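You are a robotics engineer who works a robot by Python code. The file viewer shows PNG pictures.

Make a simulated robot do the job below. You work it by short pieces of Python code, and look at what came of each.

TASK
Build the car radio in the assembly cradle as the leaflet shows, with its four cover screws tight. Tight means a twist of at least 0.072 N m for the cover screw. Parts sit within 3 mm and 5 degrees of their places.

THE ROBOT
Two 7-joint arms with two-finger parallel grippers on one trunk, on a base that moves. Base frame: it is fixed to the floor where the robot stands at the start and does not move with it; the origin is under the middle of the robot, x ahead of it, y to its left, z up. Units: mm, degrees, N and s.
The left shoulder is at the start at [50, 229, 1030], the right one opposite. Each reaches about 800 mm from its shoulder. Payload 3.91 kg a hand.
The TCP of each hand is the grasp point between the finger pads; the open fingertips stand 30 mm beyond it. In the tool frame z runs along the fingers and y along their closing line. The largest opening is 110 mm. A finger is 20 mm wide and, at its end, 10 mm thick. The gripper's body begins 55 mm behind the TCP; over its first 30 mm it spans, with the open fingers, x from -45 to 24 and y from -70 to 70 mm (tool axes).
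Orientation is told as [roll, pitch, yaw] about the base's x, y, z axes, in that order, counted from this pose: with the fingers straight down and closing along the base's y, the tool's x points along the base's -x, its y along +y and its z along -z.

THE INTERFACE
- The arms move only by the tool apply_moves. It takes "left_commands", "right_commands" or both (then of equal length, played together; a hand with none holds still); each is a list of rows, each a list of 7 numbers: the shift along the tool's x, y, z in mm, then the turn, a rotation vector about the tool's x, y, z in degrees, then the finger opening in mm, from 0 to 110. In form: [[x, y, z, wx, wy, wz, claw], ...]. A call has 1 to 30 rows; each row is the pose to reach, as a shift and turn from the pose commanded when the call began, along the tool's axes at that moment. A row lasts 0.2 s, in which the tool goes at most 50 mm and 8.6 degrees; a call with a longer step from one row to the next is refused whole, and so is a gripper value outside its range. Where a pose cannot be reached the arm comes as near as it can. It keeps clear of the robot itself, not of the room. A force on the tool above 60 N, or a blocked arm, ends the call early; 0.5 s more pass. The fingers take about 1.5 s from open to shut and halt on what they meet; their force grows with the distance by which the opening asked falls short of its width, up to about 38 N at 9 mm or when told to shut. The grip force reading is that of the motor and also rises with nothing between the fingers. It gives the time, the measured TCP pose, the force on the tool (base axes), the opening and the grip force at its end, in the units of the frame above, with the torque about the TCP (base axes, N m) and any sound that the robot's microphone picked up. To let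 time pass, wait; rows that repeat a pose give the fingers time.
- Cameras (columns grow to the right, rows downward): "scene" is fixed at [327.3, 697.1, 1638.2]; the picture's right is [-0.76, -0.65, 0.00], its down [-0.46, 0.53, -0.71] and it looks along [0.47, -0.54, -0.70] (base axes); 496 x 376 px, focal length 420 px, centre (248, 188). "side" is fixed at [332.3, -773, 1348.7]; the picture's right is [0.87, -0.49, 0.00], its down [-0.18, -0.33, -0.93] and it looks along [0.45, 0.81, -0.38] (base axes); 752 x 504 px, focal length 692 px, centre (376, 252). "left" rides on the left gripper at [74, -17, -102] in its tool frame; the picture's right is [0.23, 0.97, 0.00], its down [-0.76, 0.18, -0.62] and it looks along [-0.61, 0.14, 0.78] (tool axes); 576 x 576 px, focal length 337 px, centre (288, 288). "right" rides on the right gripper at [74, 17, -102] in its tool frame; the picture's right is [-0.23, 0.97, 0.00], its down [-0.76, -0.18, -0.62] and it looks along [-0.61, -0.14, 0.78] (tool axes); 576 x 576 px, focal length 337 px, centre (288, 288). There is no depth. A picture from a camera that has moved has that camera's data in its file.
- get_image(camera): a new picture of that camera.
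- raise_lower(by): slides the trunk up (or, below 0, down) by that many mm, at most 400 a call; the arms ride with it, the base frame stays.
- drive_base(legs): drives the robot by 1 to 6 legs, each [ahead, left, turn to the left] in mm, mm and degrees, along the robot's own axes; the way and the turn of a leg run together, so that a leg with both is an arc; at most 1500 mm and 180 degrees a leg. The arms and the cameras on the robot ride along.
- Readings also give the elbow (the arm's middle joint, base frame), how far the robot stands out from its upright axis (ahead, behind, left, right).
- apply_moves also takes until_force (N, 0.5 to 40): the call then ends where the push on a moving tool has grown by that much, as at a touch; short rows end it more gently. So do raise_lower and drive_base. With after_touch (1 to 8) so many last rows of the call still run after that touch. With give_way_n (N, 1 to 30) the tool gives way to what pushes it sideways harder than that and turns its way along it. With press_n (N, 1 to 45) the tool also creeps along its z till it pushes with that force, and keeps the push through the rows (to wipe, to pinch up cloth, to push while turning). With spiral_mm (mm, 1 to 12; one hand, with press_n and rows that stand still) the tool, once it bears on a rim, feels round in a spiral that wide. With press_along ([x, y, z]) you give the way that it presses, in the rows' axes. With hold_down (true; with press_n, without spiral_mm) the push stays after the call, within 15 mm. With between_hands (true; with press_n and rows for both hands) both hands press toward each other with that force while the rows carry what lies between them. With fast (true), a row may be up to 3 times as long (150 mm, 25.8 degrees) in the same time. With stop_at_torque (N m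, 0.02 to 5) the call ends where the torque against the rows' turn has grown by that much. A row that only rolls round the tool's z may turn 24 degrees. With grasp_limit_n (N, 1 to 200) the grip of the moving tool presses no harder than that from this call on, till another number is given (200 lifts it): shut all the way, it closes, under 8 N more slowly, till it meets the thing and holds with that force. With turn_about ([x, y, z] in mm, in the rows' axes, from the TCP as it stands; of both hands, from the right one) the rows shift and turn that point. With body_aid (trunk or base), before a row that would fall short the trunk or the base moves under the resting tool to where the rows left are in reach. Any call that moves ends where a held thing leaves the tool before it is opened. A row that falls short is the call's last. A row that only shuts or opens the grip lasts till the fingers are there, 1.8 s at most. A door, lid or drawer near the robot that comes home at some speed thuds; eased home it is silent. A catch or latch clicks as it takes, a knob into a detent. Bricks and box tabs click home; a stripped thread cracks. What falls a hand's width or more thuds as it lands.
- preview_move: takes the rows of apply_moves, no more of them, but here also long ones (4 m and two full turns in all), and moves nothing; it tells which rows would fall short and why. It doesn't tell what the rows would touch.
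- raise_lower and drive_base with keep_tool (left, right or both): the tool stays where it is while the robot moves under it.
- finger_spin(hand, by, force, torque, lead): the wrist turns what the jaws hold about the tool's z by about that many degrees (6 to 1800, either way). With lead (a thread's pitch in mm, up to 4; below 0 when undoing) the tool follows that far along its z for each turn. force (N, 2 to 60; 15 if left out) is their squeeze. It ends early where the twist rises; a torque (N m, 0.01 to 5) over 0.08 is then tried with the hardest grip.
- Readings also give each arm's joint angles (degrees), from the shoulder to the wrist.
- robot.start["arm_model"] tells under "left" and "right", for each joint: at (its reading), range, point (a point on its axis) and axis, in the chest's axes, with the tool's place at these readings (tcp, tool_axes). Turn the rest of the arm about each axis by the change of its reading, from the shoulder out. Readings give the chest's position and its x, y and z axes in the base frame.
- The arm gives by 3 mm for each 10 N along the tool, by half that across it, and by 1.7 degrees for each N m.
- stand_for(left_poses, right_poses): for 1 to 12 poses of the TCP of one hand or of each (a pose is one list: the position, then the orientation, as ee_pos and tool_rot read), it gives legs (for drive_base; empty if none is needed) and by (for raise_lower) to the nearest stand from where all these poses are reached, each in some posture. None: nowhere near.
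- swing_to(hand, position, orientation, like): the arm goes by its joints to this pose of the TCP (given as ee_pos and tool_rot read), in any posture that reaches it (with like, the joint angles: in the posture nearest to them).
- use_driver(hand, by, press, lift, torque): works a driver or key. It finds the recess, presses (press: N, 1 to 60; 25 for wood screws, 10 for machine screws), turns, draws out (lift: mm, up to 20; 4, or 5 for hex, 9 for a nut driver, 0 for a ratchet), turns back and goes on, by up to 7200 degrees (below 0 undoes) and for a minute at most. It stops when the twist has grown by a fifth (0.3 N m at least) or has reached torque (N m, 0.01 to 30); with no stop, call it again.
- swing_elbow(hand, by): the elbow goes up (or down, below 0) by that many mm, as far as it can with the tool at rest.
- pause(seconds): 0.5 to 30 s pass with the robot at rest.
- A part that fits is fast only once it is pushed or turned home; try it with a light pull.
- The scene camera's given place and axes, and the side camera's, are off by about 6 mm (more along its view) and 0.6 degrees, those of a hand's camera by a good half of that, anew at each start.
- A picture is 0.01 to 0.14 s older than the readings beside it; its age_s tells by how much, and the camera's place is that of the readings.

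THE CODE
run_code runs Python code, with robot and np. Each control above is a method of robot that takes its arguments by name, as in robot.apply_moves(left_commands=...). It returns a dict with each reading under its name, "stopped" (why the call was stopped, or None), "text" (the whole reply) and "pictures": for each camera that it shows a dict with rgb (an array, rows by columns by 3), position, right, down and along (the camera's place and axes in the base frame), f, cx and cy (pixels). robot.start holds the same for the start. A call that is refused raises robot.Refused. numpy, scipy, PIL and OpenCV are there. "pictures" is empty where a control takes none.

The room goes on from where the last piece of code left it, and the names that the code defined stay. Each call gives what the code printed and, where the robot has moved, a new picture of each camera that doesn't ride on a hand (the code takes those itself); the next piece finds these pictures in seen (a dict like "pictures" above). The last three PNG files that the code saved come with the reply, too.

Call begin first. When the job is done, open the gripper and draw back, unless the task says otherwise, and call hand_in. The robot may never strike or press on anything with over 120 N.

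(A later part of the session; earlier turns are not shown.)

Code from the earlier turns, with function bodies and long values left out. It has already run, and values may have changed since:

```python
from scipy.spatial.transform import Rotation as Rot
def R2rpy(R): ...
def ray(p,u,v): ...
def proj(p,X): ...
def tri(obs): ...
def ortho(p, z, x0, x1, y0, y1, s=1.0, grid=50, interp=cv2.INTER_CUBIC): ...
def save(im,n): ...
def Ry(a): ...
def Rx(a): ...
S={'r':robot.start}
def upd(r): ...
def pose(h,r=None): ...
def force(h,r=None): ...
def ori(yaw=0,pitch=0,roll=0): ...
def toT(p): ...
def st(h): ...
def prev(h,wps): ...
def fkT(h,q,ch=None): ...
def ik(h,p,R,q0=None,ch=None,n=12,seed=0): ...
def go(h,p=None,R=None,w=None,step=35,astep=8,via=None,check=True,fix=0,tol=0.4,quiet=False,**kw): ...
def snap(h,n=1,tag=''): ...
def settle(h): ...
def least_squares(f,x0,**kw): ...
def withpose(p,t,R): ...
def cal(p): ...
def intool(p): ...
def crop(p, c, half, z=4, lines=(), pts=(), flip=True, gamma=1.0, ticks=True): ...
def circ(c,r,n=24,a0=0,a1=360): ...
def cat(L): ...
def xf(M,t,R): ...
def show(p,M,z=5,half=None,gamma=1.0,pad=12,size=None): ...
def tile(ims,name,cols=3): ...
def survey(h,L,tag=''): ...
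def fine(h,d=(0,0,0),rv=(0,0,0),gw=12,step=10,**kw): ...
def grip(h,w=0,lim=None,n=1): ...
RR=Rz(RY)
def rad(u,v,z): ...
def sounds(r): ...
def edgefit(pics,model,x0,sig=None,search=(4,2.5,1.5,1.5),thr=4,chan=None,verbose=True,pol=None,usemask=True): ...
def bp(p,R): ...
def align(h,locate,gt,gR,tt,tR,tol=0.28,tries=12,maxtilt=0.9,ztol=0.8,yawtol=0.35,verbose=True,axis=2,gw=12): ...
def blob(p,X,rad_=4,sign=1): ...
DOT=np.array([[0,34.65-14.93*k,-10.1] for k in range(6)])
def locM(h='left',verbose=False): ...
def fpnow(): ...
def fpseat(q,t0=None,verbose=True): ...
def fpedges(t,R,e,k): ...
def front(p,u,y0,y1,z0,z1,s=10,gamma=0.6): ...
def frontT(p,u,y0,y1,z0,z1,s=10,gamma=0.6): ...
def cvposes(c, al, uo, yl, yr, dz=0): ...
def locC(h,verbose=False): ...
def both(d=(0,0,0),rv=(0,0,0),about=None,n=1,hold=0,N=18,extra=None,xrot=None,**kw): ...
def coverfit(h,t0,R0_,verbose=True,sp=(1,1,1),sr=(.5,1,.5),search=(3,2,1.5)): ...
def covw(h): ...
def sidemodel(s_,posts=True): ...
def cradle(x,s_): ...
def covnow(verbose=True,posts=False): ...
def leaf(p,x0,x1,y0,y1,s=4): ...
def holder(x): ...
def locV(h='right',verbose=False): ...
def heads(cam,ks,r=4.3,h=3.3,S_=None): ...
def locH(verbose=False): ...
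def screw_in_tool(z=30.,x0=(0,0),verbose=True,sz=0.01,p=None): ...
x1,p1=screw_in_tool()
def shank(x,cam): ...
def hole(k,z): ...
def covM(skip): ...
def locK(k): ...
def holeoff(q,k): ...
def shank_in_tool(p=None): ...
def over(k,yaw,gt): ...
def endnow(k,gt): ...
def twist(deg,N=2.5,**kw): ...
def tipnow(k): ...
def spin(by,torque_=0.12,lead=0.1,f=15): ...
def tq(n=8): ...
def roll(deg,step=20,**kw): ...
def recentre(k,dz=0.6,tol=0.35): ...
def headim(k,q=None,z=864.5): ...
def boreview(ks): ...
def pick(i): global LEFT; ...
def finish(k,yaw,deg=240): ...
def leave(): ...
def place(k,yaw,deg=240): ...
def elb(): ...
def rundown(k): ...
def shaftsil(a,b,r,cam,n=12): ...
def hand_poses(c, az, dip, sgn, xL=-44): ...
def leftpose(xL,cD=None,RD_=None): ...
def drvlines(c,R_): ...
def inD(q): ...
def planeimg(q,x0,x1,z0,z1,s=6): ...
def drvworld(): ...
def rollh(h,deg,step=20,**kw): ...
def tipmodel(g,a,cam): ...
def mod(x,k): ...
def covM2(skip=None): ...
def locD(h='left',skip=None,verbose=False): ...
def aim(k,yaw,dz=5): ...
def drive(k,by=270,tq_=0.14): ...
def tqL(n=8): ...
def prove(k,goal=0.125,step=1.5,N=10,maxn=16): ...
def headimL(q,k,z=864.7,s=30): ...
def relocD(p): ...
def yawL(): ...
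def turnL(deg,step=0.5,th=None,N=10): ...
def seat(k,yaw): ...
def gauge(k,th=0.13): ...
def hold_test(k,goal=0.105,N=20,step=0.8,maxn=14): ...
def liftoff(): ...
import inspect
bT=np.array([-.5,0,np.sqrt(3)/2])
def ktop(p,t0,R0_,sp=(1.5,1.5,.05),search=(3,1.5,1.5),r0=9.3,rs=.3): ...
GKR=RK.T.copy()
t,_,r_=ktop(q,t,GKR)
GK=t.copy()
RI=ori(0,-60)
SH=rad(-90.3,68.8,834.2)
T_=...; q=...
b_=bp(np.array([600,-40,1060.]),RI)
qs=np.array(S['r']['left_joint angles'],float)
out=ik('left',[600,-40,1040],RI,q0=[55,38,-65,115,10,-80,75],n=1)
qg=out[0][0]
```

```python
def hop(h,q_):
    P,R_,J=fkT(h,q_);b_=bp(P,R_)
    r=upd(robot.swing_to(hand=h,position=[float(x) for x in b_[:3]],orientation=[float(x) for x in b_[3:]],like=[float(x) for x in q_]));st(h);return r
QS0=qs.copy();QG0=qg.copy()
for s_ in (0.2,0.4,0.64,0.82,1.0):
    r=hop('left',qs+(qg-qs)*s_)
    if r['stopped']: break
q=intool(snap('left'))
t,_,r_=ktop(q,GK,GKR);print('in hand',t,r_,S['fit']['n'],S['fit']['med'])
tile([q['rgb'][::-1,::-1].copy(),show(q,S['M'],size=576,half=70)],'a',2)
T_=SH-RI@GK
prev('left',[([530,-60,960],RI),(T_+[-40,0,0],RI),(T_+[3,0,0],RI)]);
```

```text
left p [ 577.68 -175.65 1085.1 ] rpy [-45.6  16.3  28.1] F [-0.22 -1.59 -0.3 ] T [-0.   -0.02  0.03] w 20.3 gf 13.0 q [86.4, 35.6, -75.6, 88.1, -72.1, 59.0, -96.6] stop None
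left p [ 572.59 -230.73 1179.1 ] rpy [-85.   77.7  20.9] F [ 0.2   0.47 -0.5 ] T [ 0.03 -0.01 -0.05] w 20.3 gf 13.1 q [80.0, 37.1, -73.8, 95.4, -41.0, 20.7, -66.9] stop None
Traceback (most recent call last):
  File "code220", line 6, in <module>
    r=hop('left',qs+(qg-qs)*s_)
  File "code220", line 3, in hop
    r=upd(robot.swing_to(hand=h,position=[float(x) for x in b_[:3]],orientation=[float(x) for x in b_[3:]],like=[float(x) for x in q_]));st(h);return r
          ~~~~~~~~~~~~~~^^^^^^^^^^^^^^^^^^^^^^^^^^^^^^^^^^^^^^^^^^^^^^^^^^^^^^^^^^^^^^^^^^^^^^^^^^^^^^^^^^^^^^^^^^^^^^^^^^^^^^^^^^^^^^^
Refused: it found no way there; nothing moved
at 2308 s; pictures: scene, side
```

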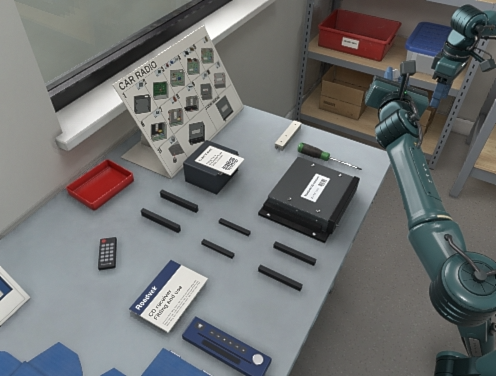

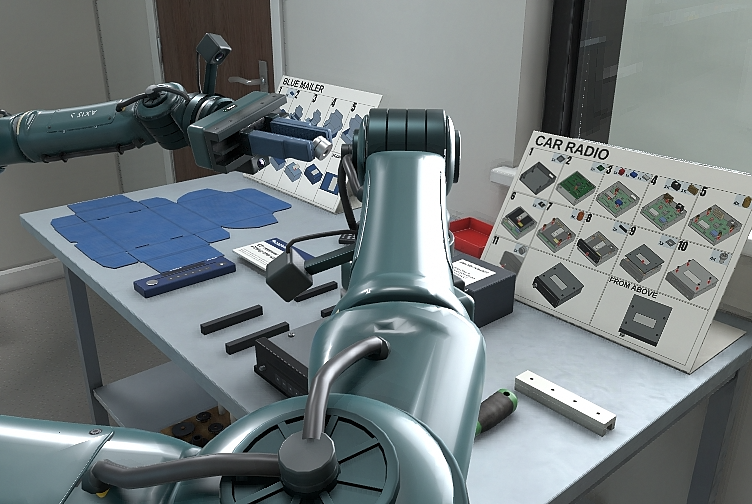

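```python
ims=[]
for i in range(4):
    ps=toT(robot.get_image(camera='side')['pictures']['side']);ims.append(ps['rgb'].astype(np.float32))
ps['rgb']=np.mean(ims,0).astype(np.uint8)
P,R_=pose('left');X=P+R_@GK
c=proj(ps,X);print(c,np.linalg.norm(X-ps['position']),R_@bT,(ps['position']-X)/np.linalg.norm(X-ps['position']))
save(crop(ps,(321,148),24,16,flip=False),'a')
```

```text
[325.61 154.59] 716.3317861021454 [ 0.34 -0.79 -0.5 ] [-0.57 -0.78  0.25]
at 2308 s; pictures: a.png
```

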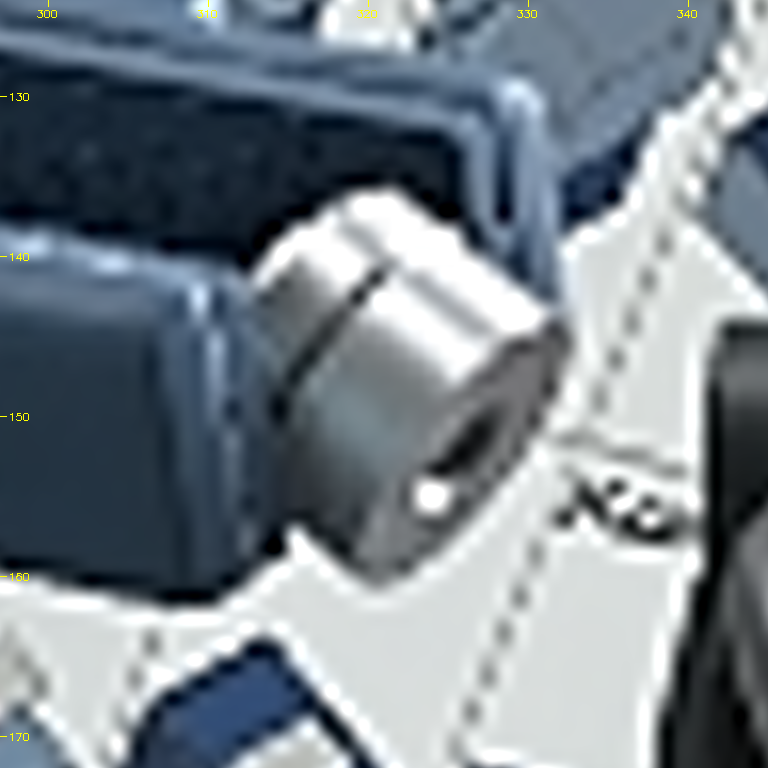

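```python
qs=np.array(S['r']['left_joint angles'],float)
qm=qs.copy();qm[5]=-30
wps=[]
for s_ in np.linspace(0,1,9)[1:]:
    P,R_,J=fkT('left',qs+(qm-qs)*s_);wps.append((P,R_))
print(wps[-1][0],wps[-1][1][:,2])
r=prev('left',wps);print({k:v for k,v in r.items() if k not in('text','pictures')})
```

```text
[ 670.4  -132.45 1264.41] [ 0.78 -0.44  0.44]
every row is in reach
{'stopped': None, 'every row is in reach': ''}
at 2308 s; pictures: scene, side
```

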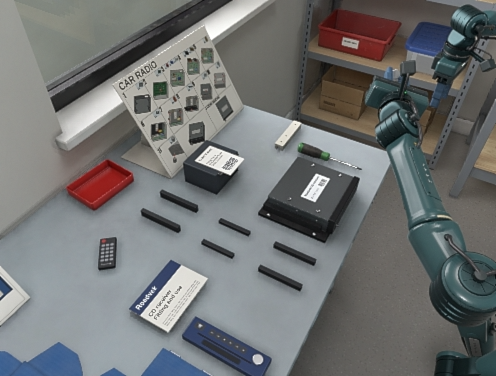

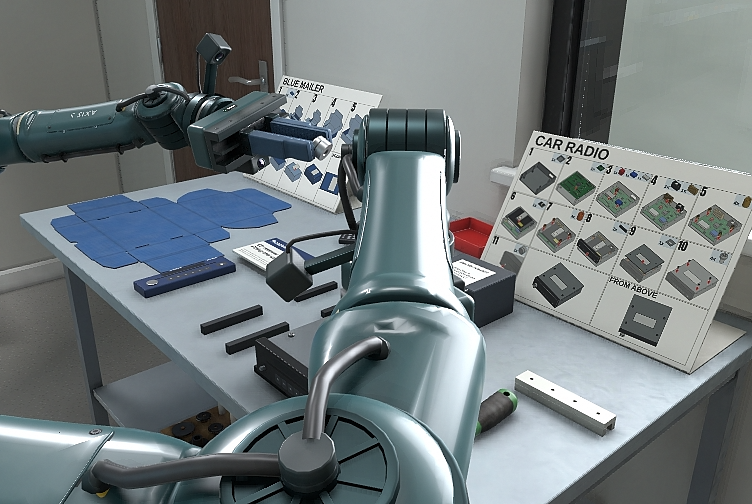

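```python
r=go('left',wps[-1][0],wps[-1][1],via=wps[:-1])
qs=np.array(S['r']['left_joint angles'],float)
wps=[]
for s_ in np.linspace(0,1,9)[1:]:
    P,R_,J=fkT('left',qs+(qg-qs)*s_);wps.append((P,R_));print(np.round(P),np.round(R_[:,2],2))
prev('left',wps);
```

```text
left p [ 671.65 -129.51 1262.7 ] rpy [-175.5   64.2  -24.7] F [ 0.31 -0.47 -0.3 ] T [-0.02 -0.03 -0.01] w 20.3 gf 13.7 q [78.3, 37.1, -71.2, 95.2, -40.5, -28.3, -68.9] stop None
[ 672. -113. 1250.] [ 0.84 -0.34  0.41]
[ 673.  -97. 1231.] [ 0.9  -0.25  0.35]
[ 672.  -82. 1206.] [ 0.95 -0.16  0.25]
[ 667.  -68. 1177.] [ 0.99 -0.09  0.13]
[ 659.  -57. 1143.] [ 1.   -0.04 -0.02]
[ 645.  -49. 1109.] [ 0.98 -0.01 -0.18]
[ 625.  -44. 1074.] [ 0.94  0.   -0.34]
[ 600.  -41. 1040.] [ 0.87 -0.   -0.5 ]
every row is in reach
at 2311 s; pictures: scene, side
```

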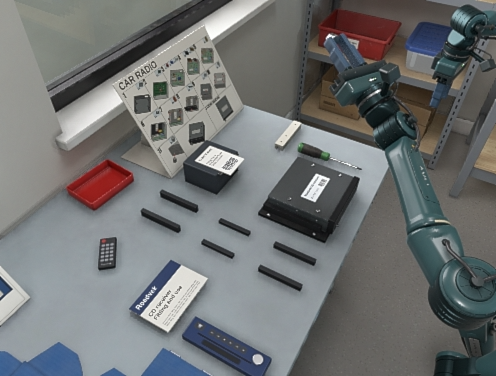

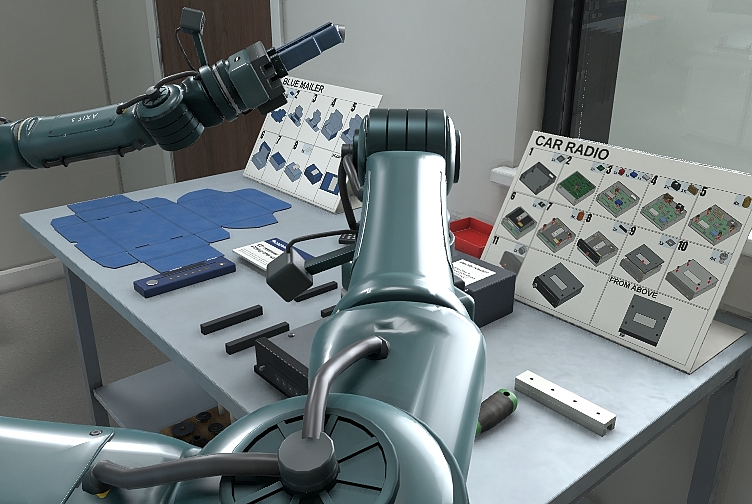

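```python
r=go('left',[600,-40,1040],RI,via=wps[:-1])
q=intool(snap('left'))
t,_,r_=ktop(q,GK,GKR);print('in hand',t,r_,S['fit']['n'],S['fit']['med'])
tile([q['rgb'][::-1,::-1].copy(),show(q,S['M'],size=576,half=70)],'a',2)
T_=SH-RI@GK
prev('left',[([530,-60,960],RI),(T_+[-40,0,0],RI),(T_+[3,0,0],RI)]);
```

```text
left p [ 600.48  -42.83 1043.5 ] rpy [  0.2 -59.9  -0. ] F [ 0.49  0.41 -0.3 ] T [-0.01 -0.02 -0.03] w 20.3 gf 13.5 q [31.2, 7.1, -16.5, 116.2, -2.4, -86.8, 18.2] stop None
in hand [-5.64 -0.11 34.83] 9.888892504952624 38 0.1511350534070677
every row is in reach
at 2316 s; pictures: scene, side, a.png
```

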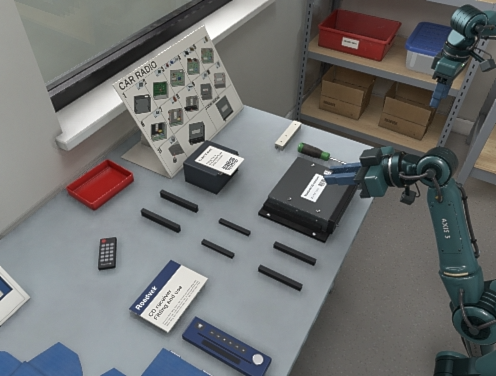

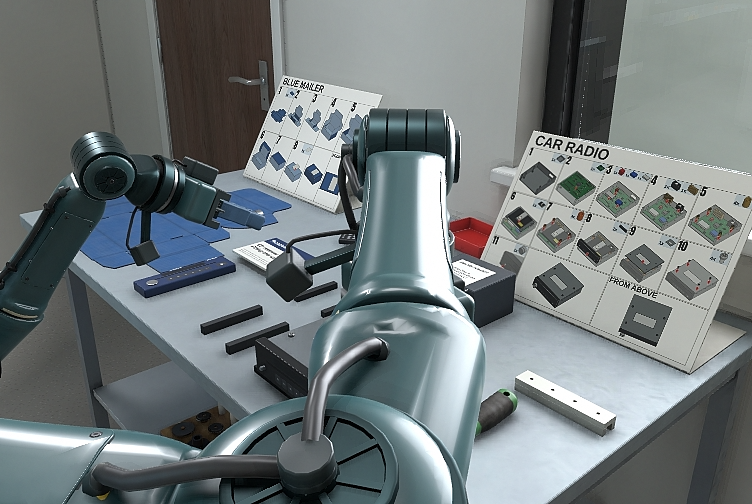

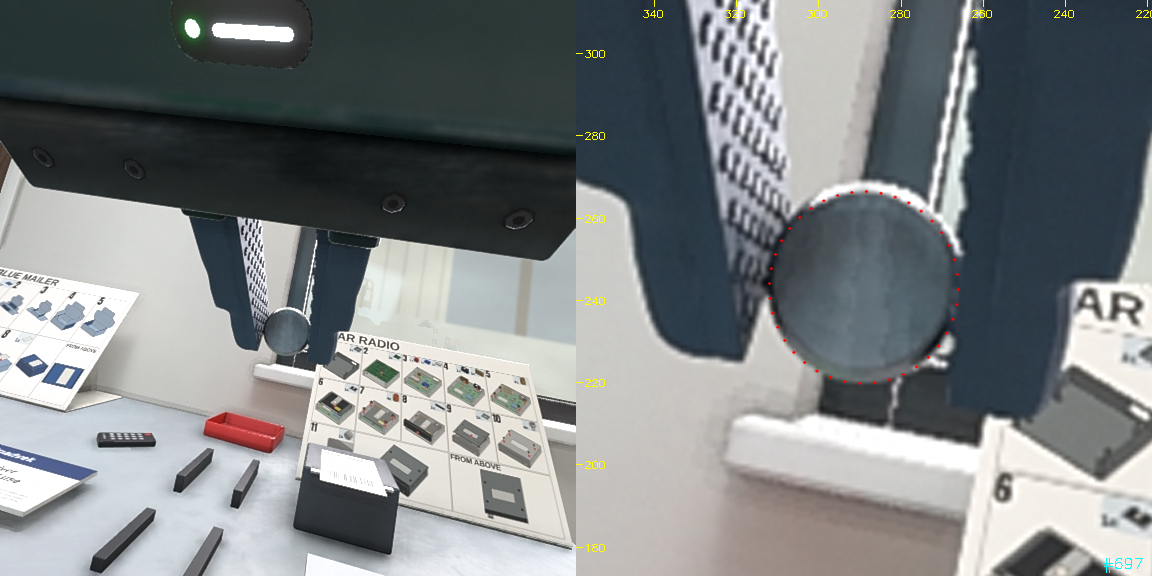

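```python
r=go('left',T_+[-35,0,27],RI,via=[([525,-80,960],RI)])
settle('left');p=cal(snap('left',3));print(p['position'],p['t'])
save(p['rgb'][::-1,::-1].copy(),'a')
save(front(p,-90.3,20,100,812,872,12),'b')
```

```text
left p [527.74 -94.99 870.7 ] rpy [  0.2 -60.1   0.1] F [ 0.04 -0.31 -0.8 ] T [-0.02  0.01  0.03] w 20.3 gf 13.0 q [3.7, 7.9, -28.0, 115.5, -21.9, -62.9, 33.2] stop None
[ 402.38 -113.23  856.54] [528.14 -94.92 870.96]
at 2319 s; pictures: scene, side, a.png, b.png
```

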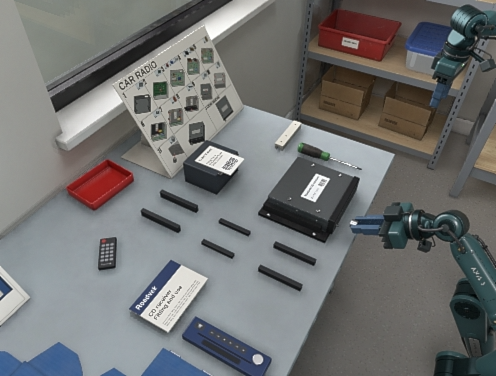

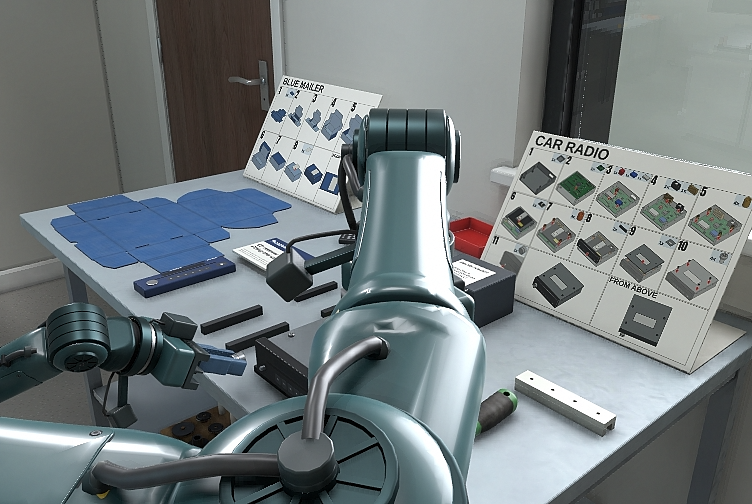

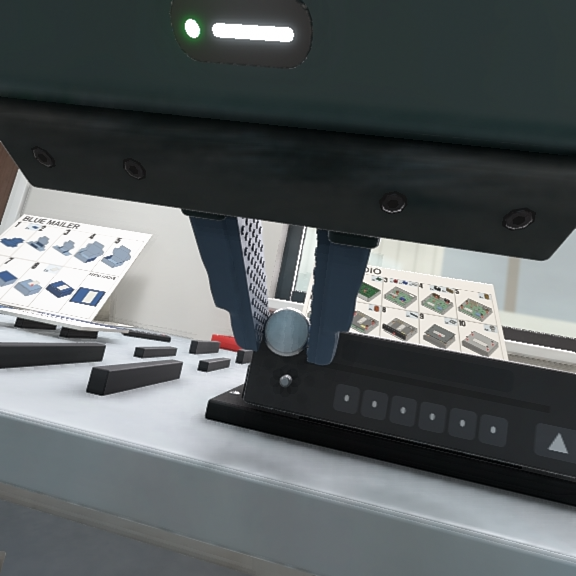

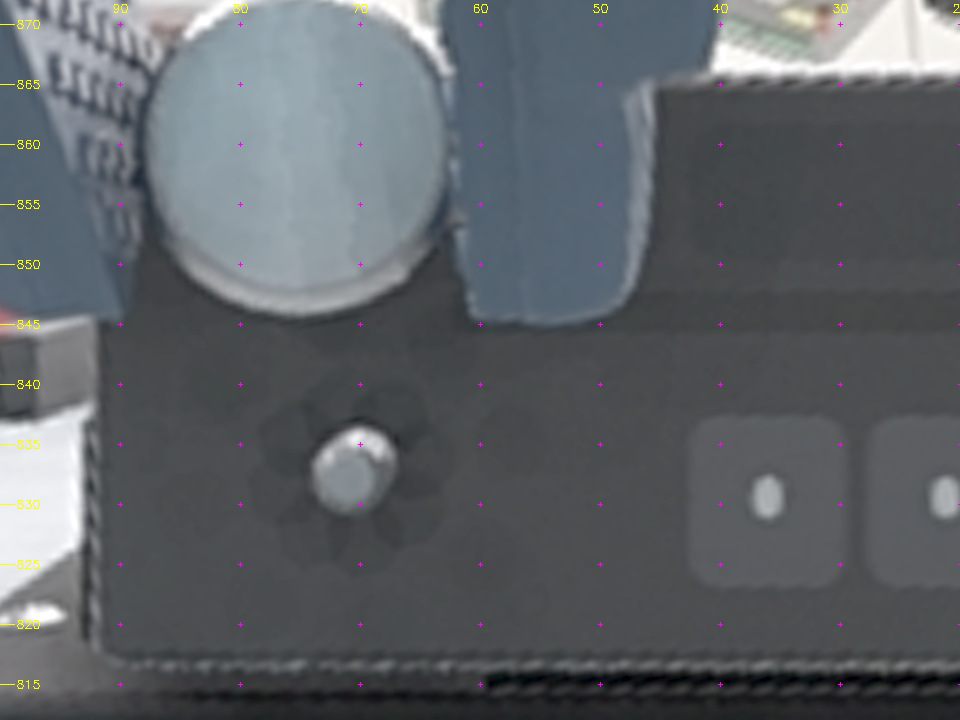

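```python
print(np.array(DOT));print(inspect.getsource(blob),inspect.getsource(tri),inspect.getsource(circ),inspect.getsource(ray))
F0=rad(-90.3,0,841.7)
DW=np.array([F0+RR@d for d in DOT])
def cen(p,uv,rad_=6):
    g=p['rgb'].astype(np.float32).mean(2);uv=np.array(uv,float)
    for it in range(3):
        x0,y0=int(uv[0])-rad_,int(uv[1])-rad_
        a=g[y0:y0+2*rad_+1,x0:x0+2*rad_+1]
        if a.shape!=(2*rad_+1,2*rad_+1): return None
        bg=np.median(a);pk=a.max()
        if pk-bg<25: return None
        w=np.clip((a-bg)/(pk-bg)-0.2,0,0.6)
        yy,xx=np.mgrid[y0:y0+2*rad_+1,x0:x0+2*rad_+1]+.5
        uv=np.array([(w*xx).sum(),(w*yy).sum()])/w.sum()
    return uv
def locdots(p,use=None,sp=0.8,sr=0.06):
    idx=[];U=[]
    for i,X in enumerate(DW):
        if use is not None and i not in use: continue
        c=cen(p,proj(p,X),7)
        if c is not None and np.linalg.norm(c-proj(p,X))<7: idx.append(i);U.append(c)
    U=np.array(U)
    def mk(x): return withpose(p,p['t']+x[:3],Rot.from_rotvec(np.radians(x[3:])).as_matrix()@p['R'])
    f=lambda x:np.r_[(proj(mk(x),DW[idx])-U).ravel()/0.15,x[:3]/sp,x[3:]/sr]
    s=least_squares(f,np.zeros(6));q=mk(s.x);q['dx']=s.x;q['n']=len(idx);q['res']=float(np.sqrt(np.mean((proj(q,DW[idx])-U)**2)));q['U']=U;q['idx']=idx
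    return q
q=locdots(p);print(q['dx'],q['n'],q['res'],proj(q,DW[q['idx']])-q['U'])
VS=[q]
for d in [(15,0,-6),(0,-36,-21),(0,0,24),(0,62,0),(0,0,-24)]:
    r=fine('left',d,until_force=4)
    q=locdots(cal(snap('left',3)));print(q['id'],q['t'],q['dx'],q['n'],q['res']);VS.append(q)
tile([front(q,-90.3,48,88,818,850,12) for q in VS],'a',3)
```

```text
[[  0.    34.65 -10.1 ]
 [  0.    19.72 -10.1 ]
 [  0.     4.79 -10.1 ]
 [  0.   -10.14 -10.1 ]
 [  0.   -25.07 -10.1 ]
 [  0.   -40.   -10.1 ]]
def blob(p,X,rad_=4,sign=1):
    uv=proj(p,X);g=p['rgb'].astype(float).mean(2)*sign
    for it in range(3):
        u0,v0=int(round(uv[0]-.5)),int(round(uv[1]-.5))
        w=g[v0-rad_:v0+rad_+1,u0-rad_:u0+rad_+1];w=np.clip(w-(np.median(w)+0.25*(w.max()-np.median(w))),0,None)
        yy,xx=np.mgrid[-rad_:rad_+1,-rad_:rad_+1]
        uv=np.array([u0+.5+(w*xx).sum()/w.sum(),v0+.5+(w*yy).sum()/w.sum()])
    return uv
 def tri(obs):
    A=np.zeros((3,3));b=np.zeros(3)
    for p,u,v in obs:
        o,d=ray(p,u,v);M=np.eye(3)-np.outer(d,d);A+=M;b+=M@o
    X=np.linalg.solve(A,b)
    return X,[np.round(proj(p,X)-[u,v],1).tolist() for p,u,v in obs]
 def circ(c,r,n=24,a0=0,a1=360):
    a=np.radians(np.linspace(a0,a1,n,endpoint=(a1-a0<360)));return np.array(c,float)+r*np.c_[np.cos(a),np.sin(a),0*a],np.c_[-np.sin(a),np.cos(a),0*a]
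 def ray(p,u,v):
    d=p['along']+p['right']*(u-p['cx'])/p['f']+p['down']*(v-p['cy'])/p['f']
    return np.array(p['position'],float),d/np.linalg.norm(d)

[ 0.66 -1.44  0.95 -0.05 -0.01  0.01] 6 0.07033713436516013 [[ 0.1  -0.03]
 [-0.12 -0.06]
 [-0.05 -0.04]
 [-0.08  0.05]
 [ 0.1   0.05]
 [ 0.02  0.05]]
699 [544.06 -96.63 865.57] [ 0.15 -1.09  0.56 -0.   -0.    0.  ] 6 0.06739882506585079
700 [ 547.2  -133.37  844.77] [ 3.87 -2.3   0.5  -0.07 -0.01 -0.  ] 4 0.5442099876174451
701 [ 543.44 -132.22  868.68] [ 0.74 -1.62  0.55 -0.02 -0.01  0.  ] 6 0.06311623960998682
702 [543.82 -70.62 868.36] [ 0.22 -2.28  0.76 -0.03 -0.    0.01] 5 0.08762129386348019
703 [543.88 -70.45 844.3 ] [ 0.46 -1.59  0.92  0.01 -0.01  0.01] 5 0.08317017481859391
at 2328 s; pictures: scene, side, a.png
```

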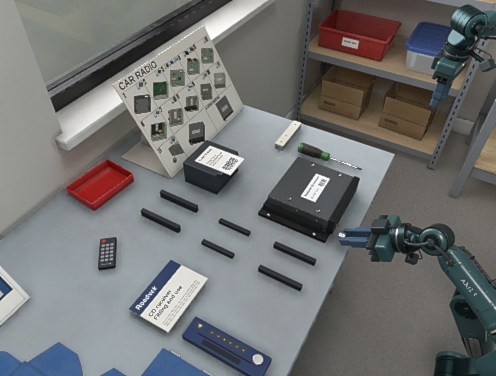

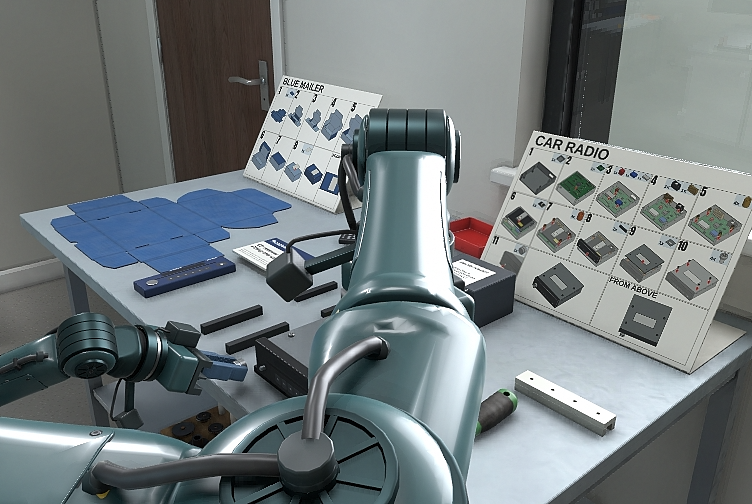

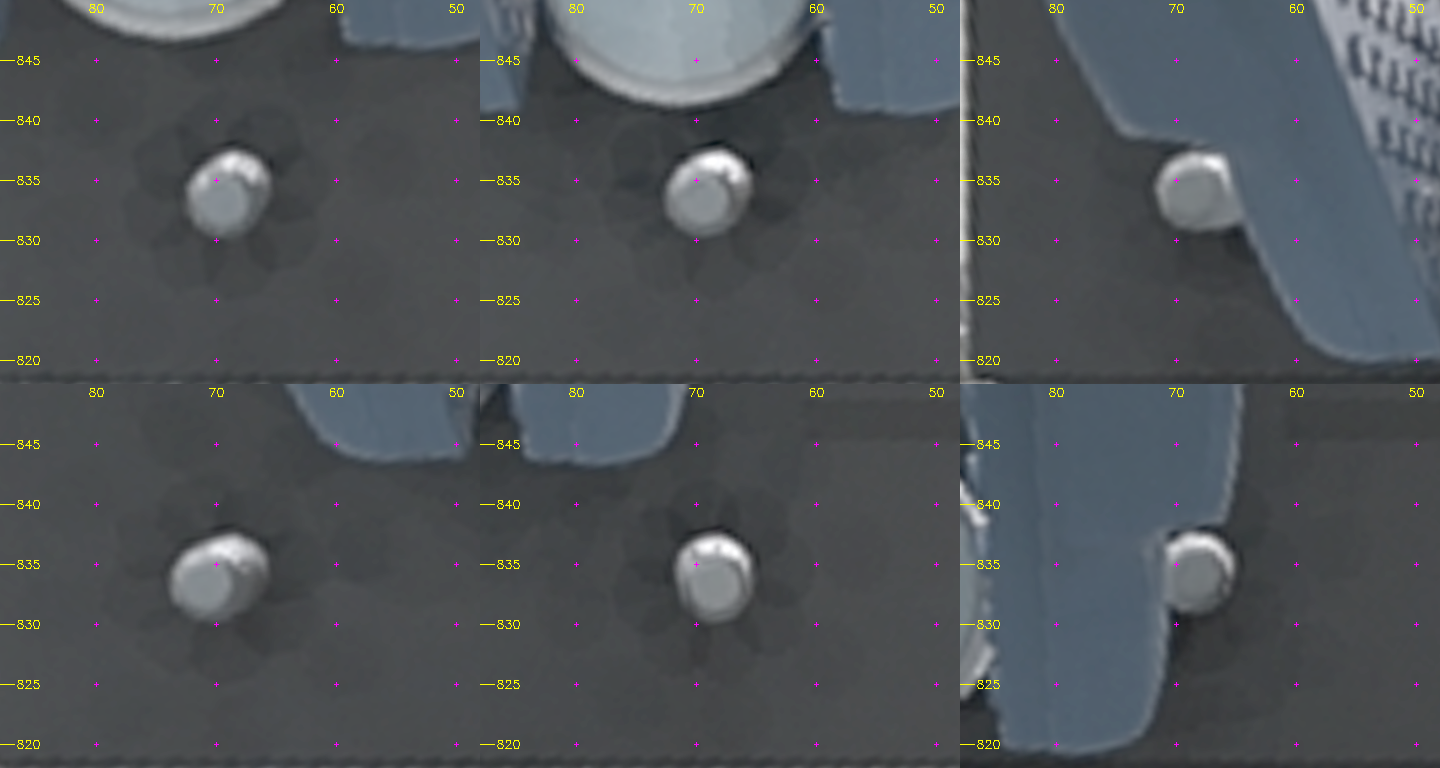

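```python
def shaftM(x,cam):
    c0=rad(-90.3,x[0],x[1]);L,r_=x[2],x[3]
    ax=RR[:,0];c1=c0-ax*L
    d=c0-cam;d=d-ax*(d@ax);d/=np.linalg.norm(d)   # the tip leans toward +d in the picture
    e=np.cross(ax,d);a=np.radians(np.linspace(-85,85,16))
    P1=c1+r_*(np.cos(a)[:,None]*d+np.sin(a)[:,None]*e);T1=-np.sin(a)[:,None]*d+np.cos(a)[:,None]*e
    P0=c0-r_*(np.cos(a)[:,None]*d+np.sin(a)[:,None]*e)
    return np.vstack([P1,P0]),np.vstack([T1,-T1])
use=[VS[i] for i in (0,1,3,4)]
x=edgefit(use,lambda x,k:shaftM(x,use[k]['position']),[68.5,834.3,7,3],search=(2,1.5,1),usemask=False)
for q in use:
    edgefit([q],lambda y,k:shaftM([y[0],y[1],x[2],x[3]],q['position']),x[:2],search=(1.5,1),usemask=False)
SH=rad(-90.3,x[0],x[1]);SL=x[2];print(SH)
tile([show(q,shaftM(x,q['position']),size=380,half=14) for q in use],'a',4)
```

```text
fit [ 68.59 834.14   5.99   3.04] n [31, 32, 32, 31] med px 0.10 inl 0.98
fit [ 68.56 834.14] n [31] med px 0.09 inl 1.00
fit [ 68.57 834.13] n [32] med px 0.09 inl 1.00
fit [ 68.62 834.13] n [32] med px 0.13 inl 0.94
fit [ 68.61 834.13] n [31] med px 0.13 inl 1.00
[595.14 -95.21 834.14]
at 2328 s; pictures: a.png
```

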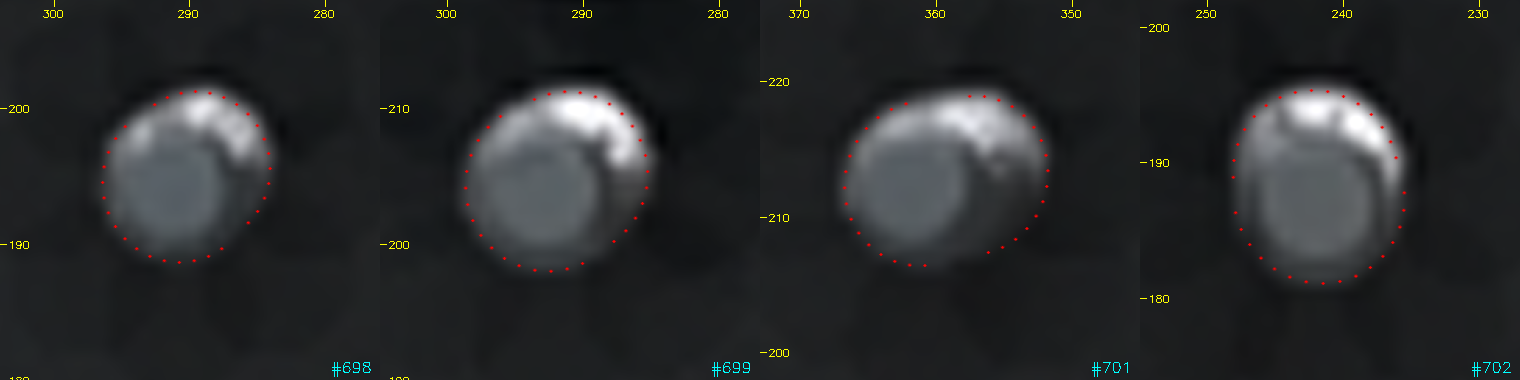

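```python
AX=RR[:,0];TRK=RR@RI@GKR
def locK():
    return locdots(cal(snap('left',2)))
q,e,rv=align('left',locK,GK,GKR,SH-13*AX,TRK,tol=0.25,axis=0,yawtol=2.0,maxtilt=0.6)
print(q['dx'],q['res'],q['n'])
qi=intool(snap('left',3))
for r0 in (9.3,10.0):
    t,_,r_=ktop(qi,GK,GKR,search=(1.2,1),r0=r0,rs=.1);print('in hand',t,r_,S['fit']['n'],S['fit']['med'])
tile([qi['rgb'][::-1,::-1].copy(),show(qi,xf(cat([circ([0,0,14.6],9.38,40,0,351),circ([0,0,0],10.1,40,0,351)]),GK,GKR),size=576,half=36)],'a',2)
```

```text
align 11 e [0.59 0.14 0.16] rv [-0.09  0.03 -0.07] res 0.09 6 OK
[ 0.66 -1.08  1.42  0.02 -0.01  0.01] 0.08594844153283802 6
in hand [-6.36 -0.25 34.41] 9.25032099641387 35 0.39991489638458666
in hand [-5.73  0.04 34.77] 10.069912072101987 36 0.3100150629343019
at 2336 s; pictures: scene, side, a.png
```

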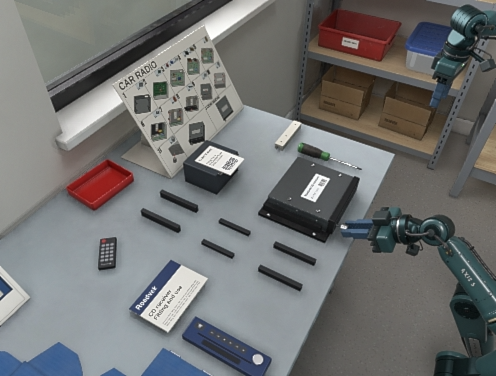

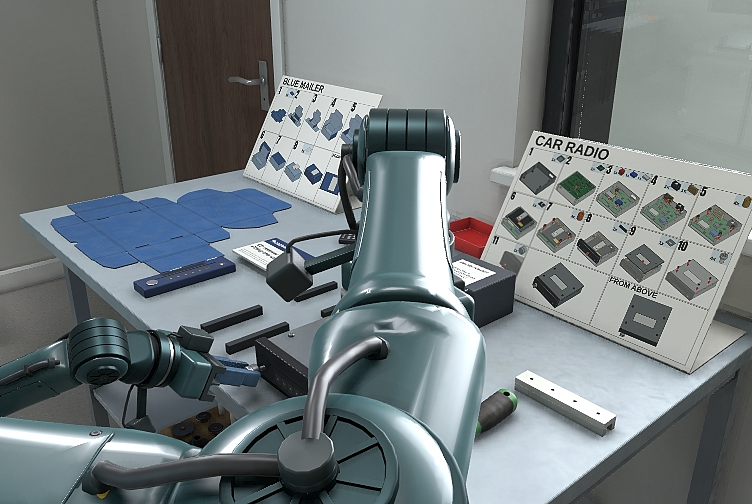

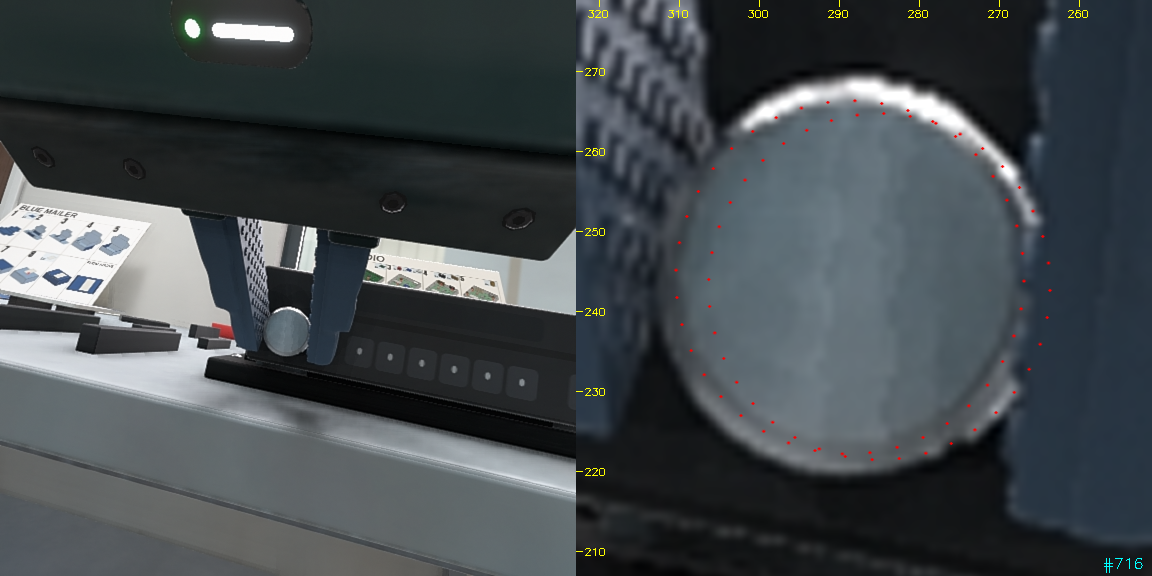

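```python
def kstate(tag=''):
    settle('left');F=force('left');q=locK();e=RR.T@(q['t']+q['R']@GK-SH)
    print(tag,'knob-face',e,'F',F,'w',S['r']['left_width'],'res %.2f'%q['res']);return q,e,F
q,e,F=kstate('start')
for i in range(8):
    d=np.array([2.0,0,0]) 
    r=fine('left',RR@d,until_force=4,step=1,gw=4)
    print(sounds(r))
    q,e,F=kstate(i)
    if r['stopped'] or abs(F[0])>3 or e[0]>-1.2: break
```

```text
start knob-face [-13.59  -0.12  -0.19] F [ 0.67  0.27 -0.8 ] w 20.3 res 0.08
[]
None
0 knob-face [-11.1   -0.28  -0.36] F [0.43 1.14 0.5 ] w 20.3 res 0.09
[]
None
1 knob-face [-9.46 -0.53 -0.38] F [-0.2  -0.47  0.4 ] w 20.3 res 0.09
[]
None
2 knob-face [-7.46  0.32 -0.42] F [ 0.35  0.23 -0.3 ] w 20.3 res 0.07
[]
None
3 knob-face [-5.49 -0.1   0.34] F [-0.06  0.22  0.2 ] w 20.3 res 0.07
[]
None
4 knob-face [-3.03 -0.14  0.24] F [-1.08 -0.29  0.1 ] w 20.3 res 0.08
[]
None
5 knob-face [-1.29 -0.45  0.14] F [-0.18 -0.37  0.3 ] w 20.3 res 0.08
STOP stopped in row 3 (left hand): the force on the tool changed by as much as was asked; the commanded pose now lies on the row's line, as far along as the tool got
['heard: snap', "stopped in row 3 (left hand): the force on the tool changed by as much as was asked; the commanded pose now lies on the row's line, as far along as the tool got"]
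None
6 knob-face [-0.51 -0.08 -0.05] F [-1.1  -0.39 -0.2 ] w 20.3 res 0.08
at 2346 s; pictures: scene, side
```

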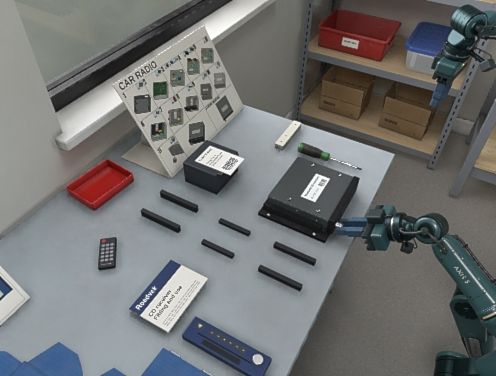

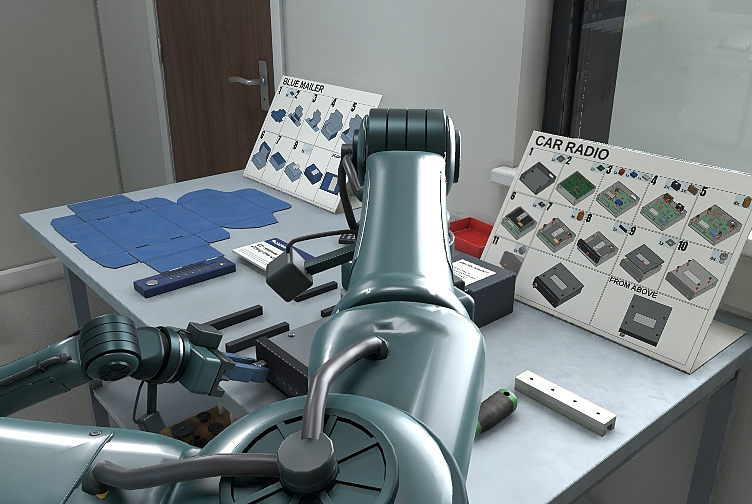

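```python
r=fine('left',RR@[2.0,0,0],until_force=6,step=0.5,gw=6);print(sounds(r))
q,e,F=kstate('pushed')
r=fine('left',RR@[-1.0,0,0],step=0.5,gw=6);print(sounds(r))
q,e,F=kstate('eased')
```

```text
[]
None
pushed knob-face [-0.42 -0.08 -0.05] F [-5.67  0.73  0.7 ] w 20.3 res 0.09
[]
None
eased knob-face [-0.39 -0.09 -0.05] F [-3.06  1.53 -0.5 ] w 20.3 res 0.08
at 2349 s; pictures: scene, side
```

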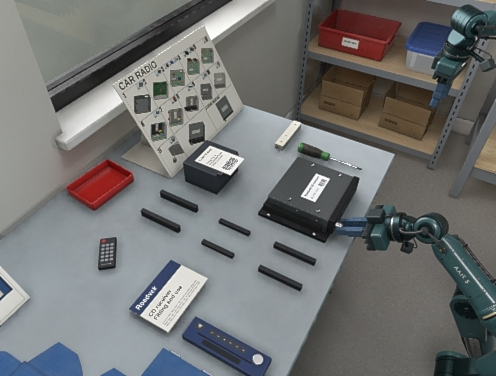

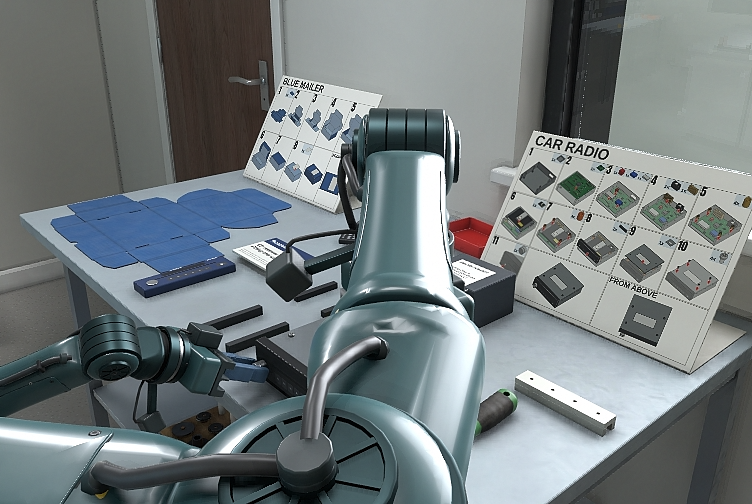

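```python
for i in range(5):
    r=fine('left',RR@[-0.6,0,0],step=0.6,gw=6);print(sounds(r))
    q,e,F=kstate(i)
    if F[0]>1.8 or e[0]<-1.6: break
```

```text
[]
None
0 knob-face [-0.43 -0.07 -0.06] F [-2.22 -1.39  0.  ] w 20.3 res 0.09
[]
None
1 knob-face [-0.39 -0.09 -0.03] F [ 0.57  0.29 -0.3 ] w 20.3 res 0.08
[]
None
2 knob-face [-0.4  -0.09 -0.03] F [-0.51  0.51 -1.4 ] w 20.3 res 0.08
[]
None
3 knob-face [-0.55 -0.08 -0.05] F [0.49 1.43 0.1 ] w 20.3 res 0.08
[]
None
4 knob-face [-0.24 -0.1  -0.03] F [ 3.55 -0.61 -0.3 ] w 20.3 res 0.09
at 2356 s; pictures: scene, side
```

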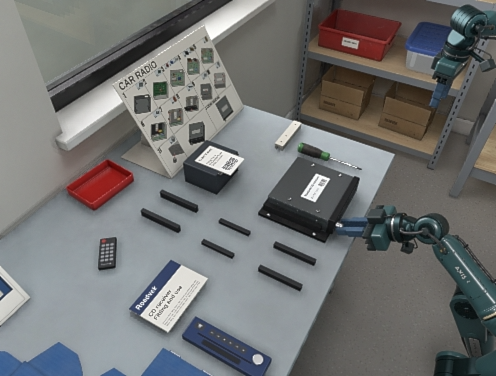

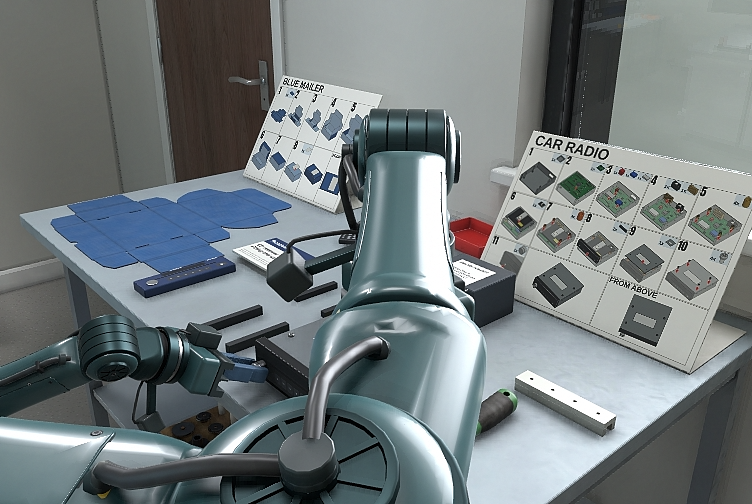

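```python
r=fine('left',RR@[1.6,0,0],step=0.8,gw=6);print(sounds(r))
q,e,F=kstate('neutral')
r=grip('left',32,n=2);print(sounds(r))
r=fine('left',RR@[-30,0,0],step=5,until_force=4);print(sounds(r))
r=fine('left',RR@[0,0,26],step=10)
q=locdots(cal(snap('left',3)));print(q['dx'],q['res'],q['n'])
KR=RR@Ry(-90)   # knob z along -u
print(KR[:,2])
t,_,r_=ktop(q,SH,KR,search=(2,1.2),r0=9.4,rs=.2);print('knob vs shaft',RR.T@(t-SH),r_,S['fit']['n'],S['fit']['med'])
tile([q['rgb'][::-1,::-1].copy(),show(q,S['M'],size=576,half=40)],'a',2)
```

```text
[]
None
neutral knob-face [-0.29 -0.09  0.01] F [-0.75 -0.16  0.  ] w 20.3 res 0.09
left p [560.29 -94.41 845.  ] rpy [ -0.7 -60.3   0.7] F [-0.92 -0.02  0.2 ] T [ 0.01 -0.    0.04] w 32.4 gf 0.0 q [6.2, 5.7, -25.5, 106.1, -21.3, -55.7, 32.9] stop None
[]
None
[]
None
[ 1.02 -1.77  1.35 -0.02 -0.01  0.01] 0.07240283727117812 6
[-1. -0.  0.]
knob vs shaft [-0.   -0.72  0.48] 9.630613435941939 26 0.40235549710472973
at 2361 s; pictures: scene, side, a.png
```

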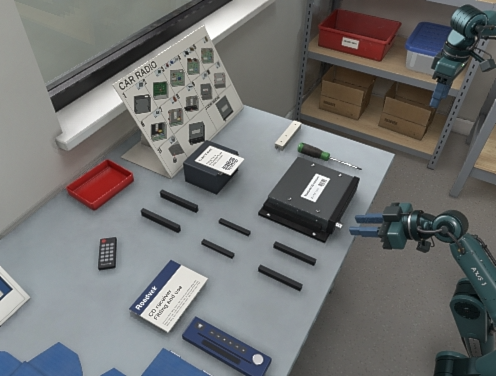

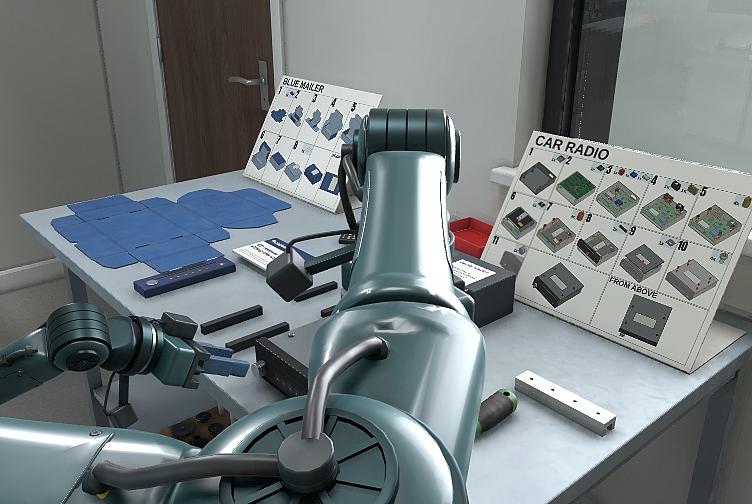

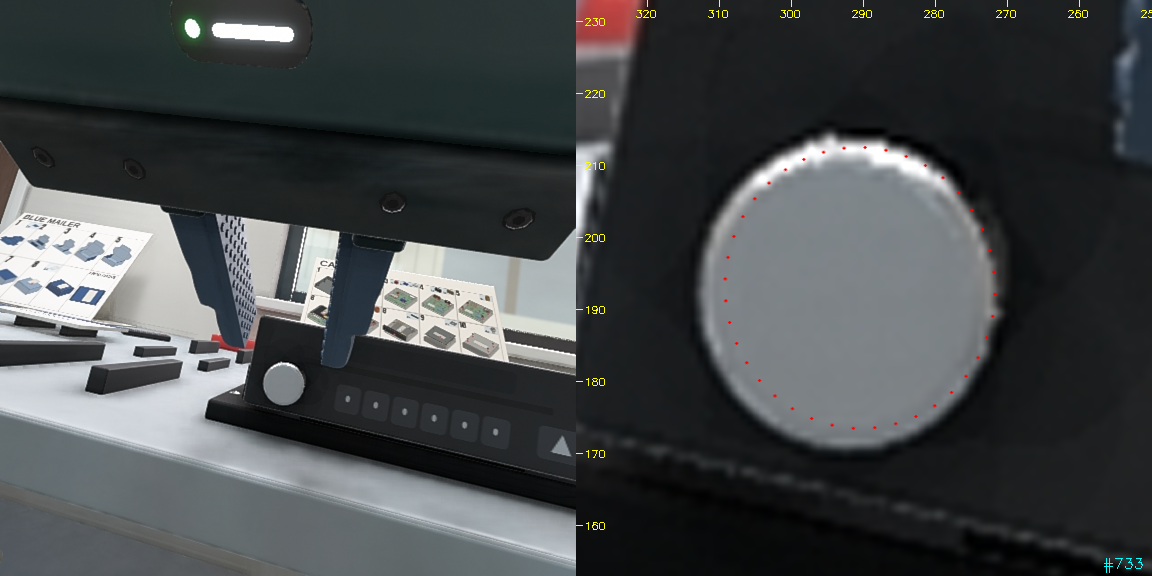

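```python
p0,_=pose('left')
r=go('left',[500,140,1030],RI,via=[([p0[0]-15,p0[1],960],RI)])
r=go('right',[520,-400,1040],ori(-45,0),w=100)
L=survey('right',[(rad(-95,60,840),-90,30,0,250),(rad(-30,0,861),-20,0,0,330)])
for p in L: print(p['position'])
p1=cal(L[0]);p2=cal(L[1])
save(ortho(p1,834.1,570,640,-135,-55,10,10),'a')
tile([L[0]['rgb'][::-1,::-1].copy(),L[1]['rgb'][::-1,::-1].copy()],'b',2)
```

```text
left p [ 498.5   141.97 1029.2 ] rpy [  0.  -59.9  -0.1] F [ 0.43 -0.39 -0.3 ] T [ 0.01 -0.01 -0.02] w 32.4 gf 0.0 q [6.6, 27.7, 18.3, 133.2, 31.0, -82.4, 6.9] stop None
right p [ 519.32 -397.29 1039.1 ] rpy [ -0.1   0.1 -45.3] F [ 0.37 -0.18 -0.2 ] T [ 0.03 -0.02 -0.02] w 100.0 gf 0.1 q [92.7, 40.2, -82.1, 94.5, -87.1, 99.6, -80.5] stop None
734 [ 595.18 -161.22  963.  ] [78.7, 9.1, -77.0, 61.0, -85.0, 71.4, -43.1]
-20 0 [ 620.67 -140.7  1068.05] right hand would fall short: row 9, 10 (row 9: joint 2 at its end (1 is at the shoulder); short by 9.0 mm and 6.0 degrees; no clear posture reaches the last pose from here; it does with the base 100.0 mm ahead and 0.0 to the left; it does with the tool turned 
[ 612.14 -146.89 1087.2 ]
Traceback (most recent call last):
  File "code233", line 6, in <module>
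    p1=cal(L[0]);p2=cal(L[1])
                        ~^^^
IndexError: list index out of range
at 2368 s; pictures: scene, side
```

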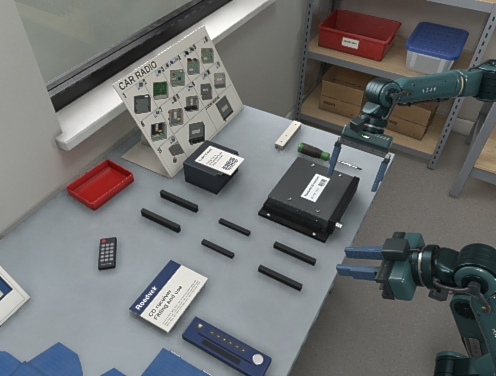

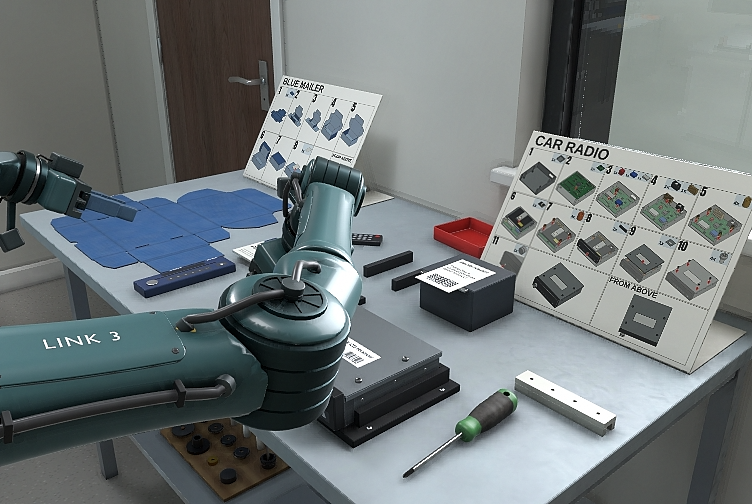

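```python
p0,R_=pose('right')
r=go('right',p0+[-20,35,-15],R_);settle('right')
p1=locD('right');print(p1['position'],p1['dx'],p1['res'],p1['n'])
o=ortho(p1,834.1,570,640,-135,-55,10,10)
save((255*(o/255.)**0.7).astype(np.uint8),'a')
save(p1['rgb'][::-1,::-1].copy(),'b')
```

```text
right p [ 574.37 -124.79  946.7 ] rpy [ -0.1  30.1 -89.7] F [ 0.22 -0.45 -1.1 ] T [ 0.   -0.04 -0.02] w 100.0 gf 0.0 q [77.4, 6.2, -78.9, 63.2, -87.4, 68.4, -38.4] stop None
[ 588.47 -109.05 1071.59] [ 0.1  -0.28  0.24 -0.   -0.    0.02] 0.30251607514161627 87
at 2369 s; pictures: scene, side, a.png, b.png
```

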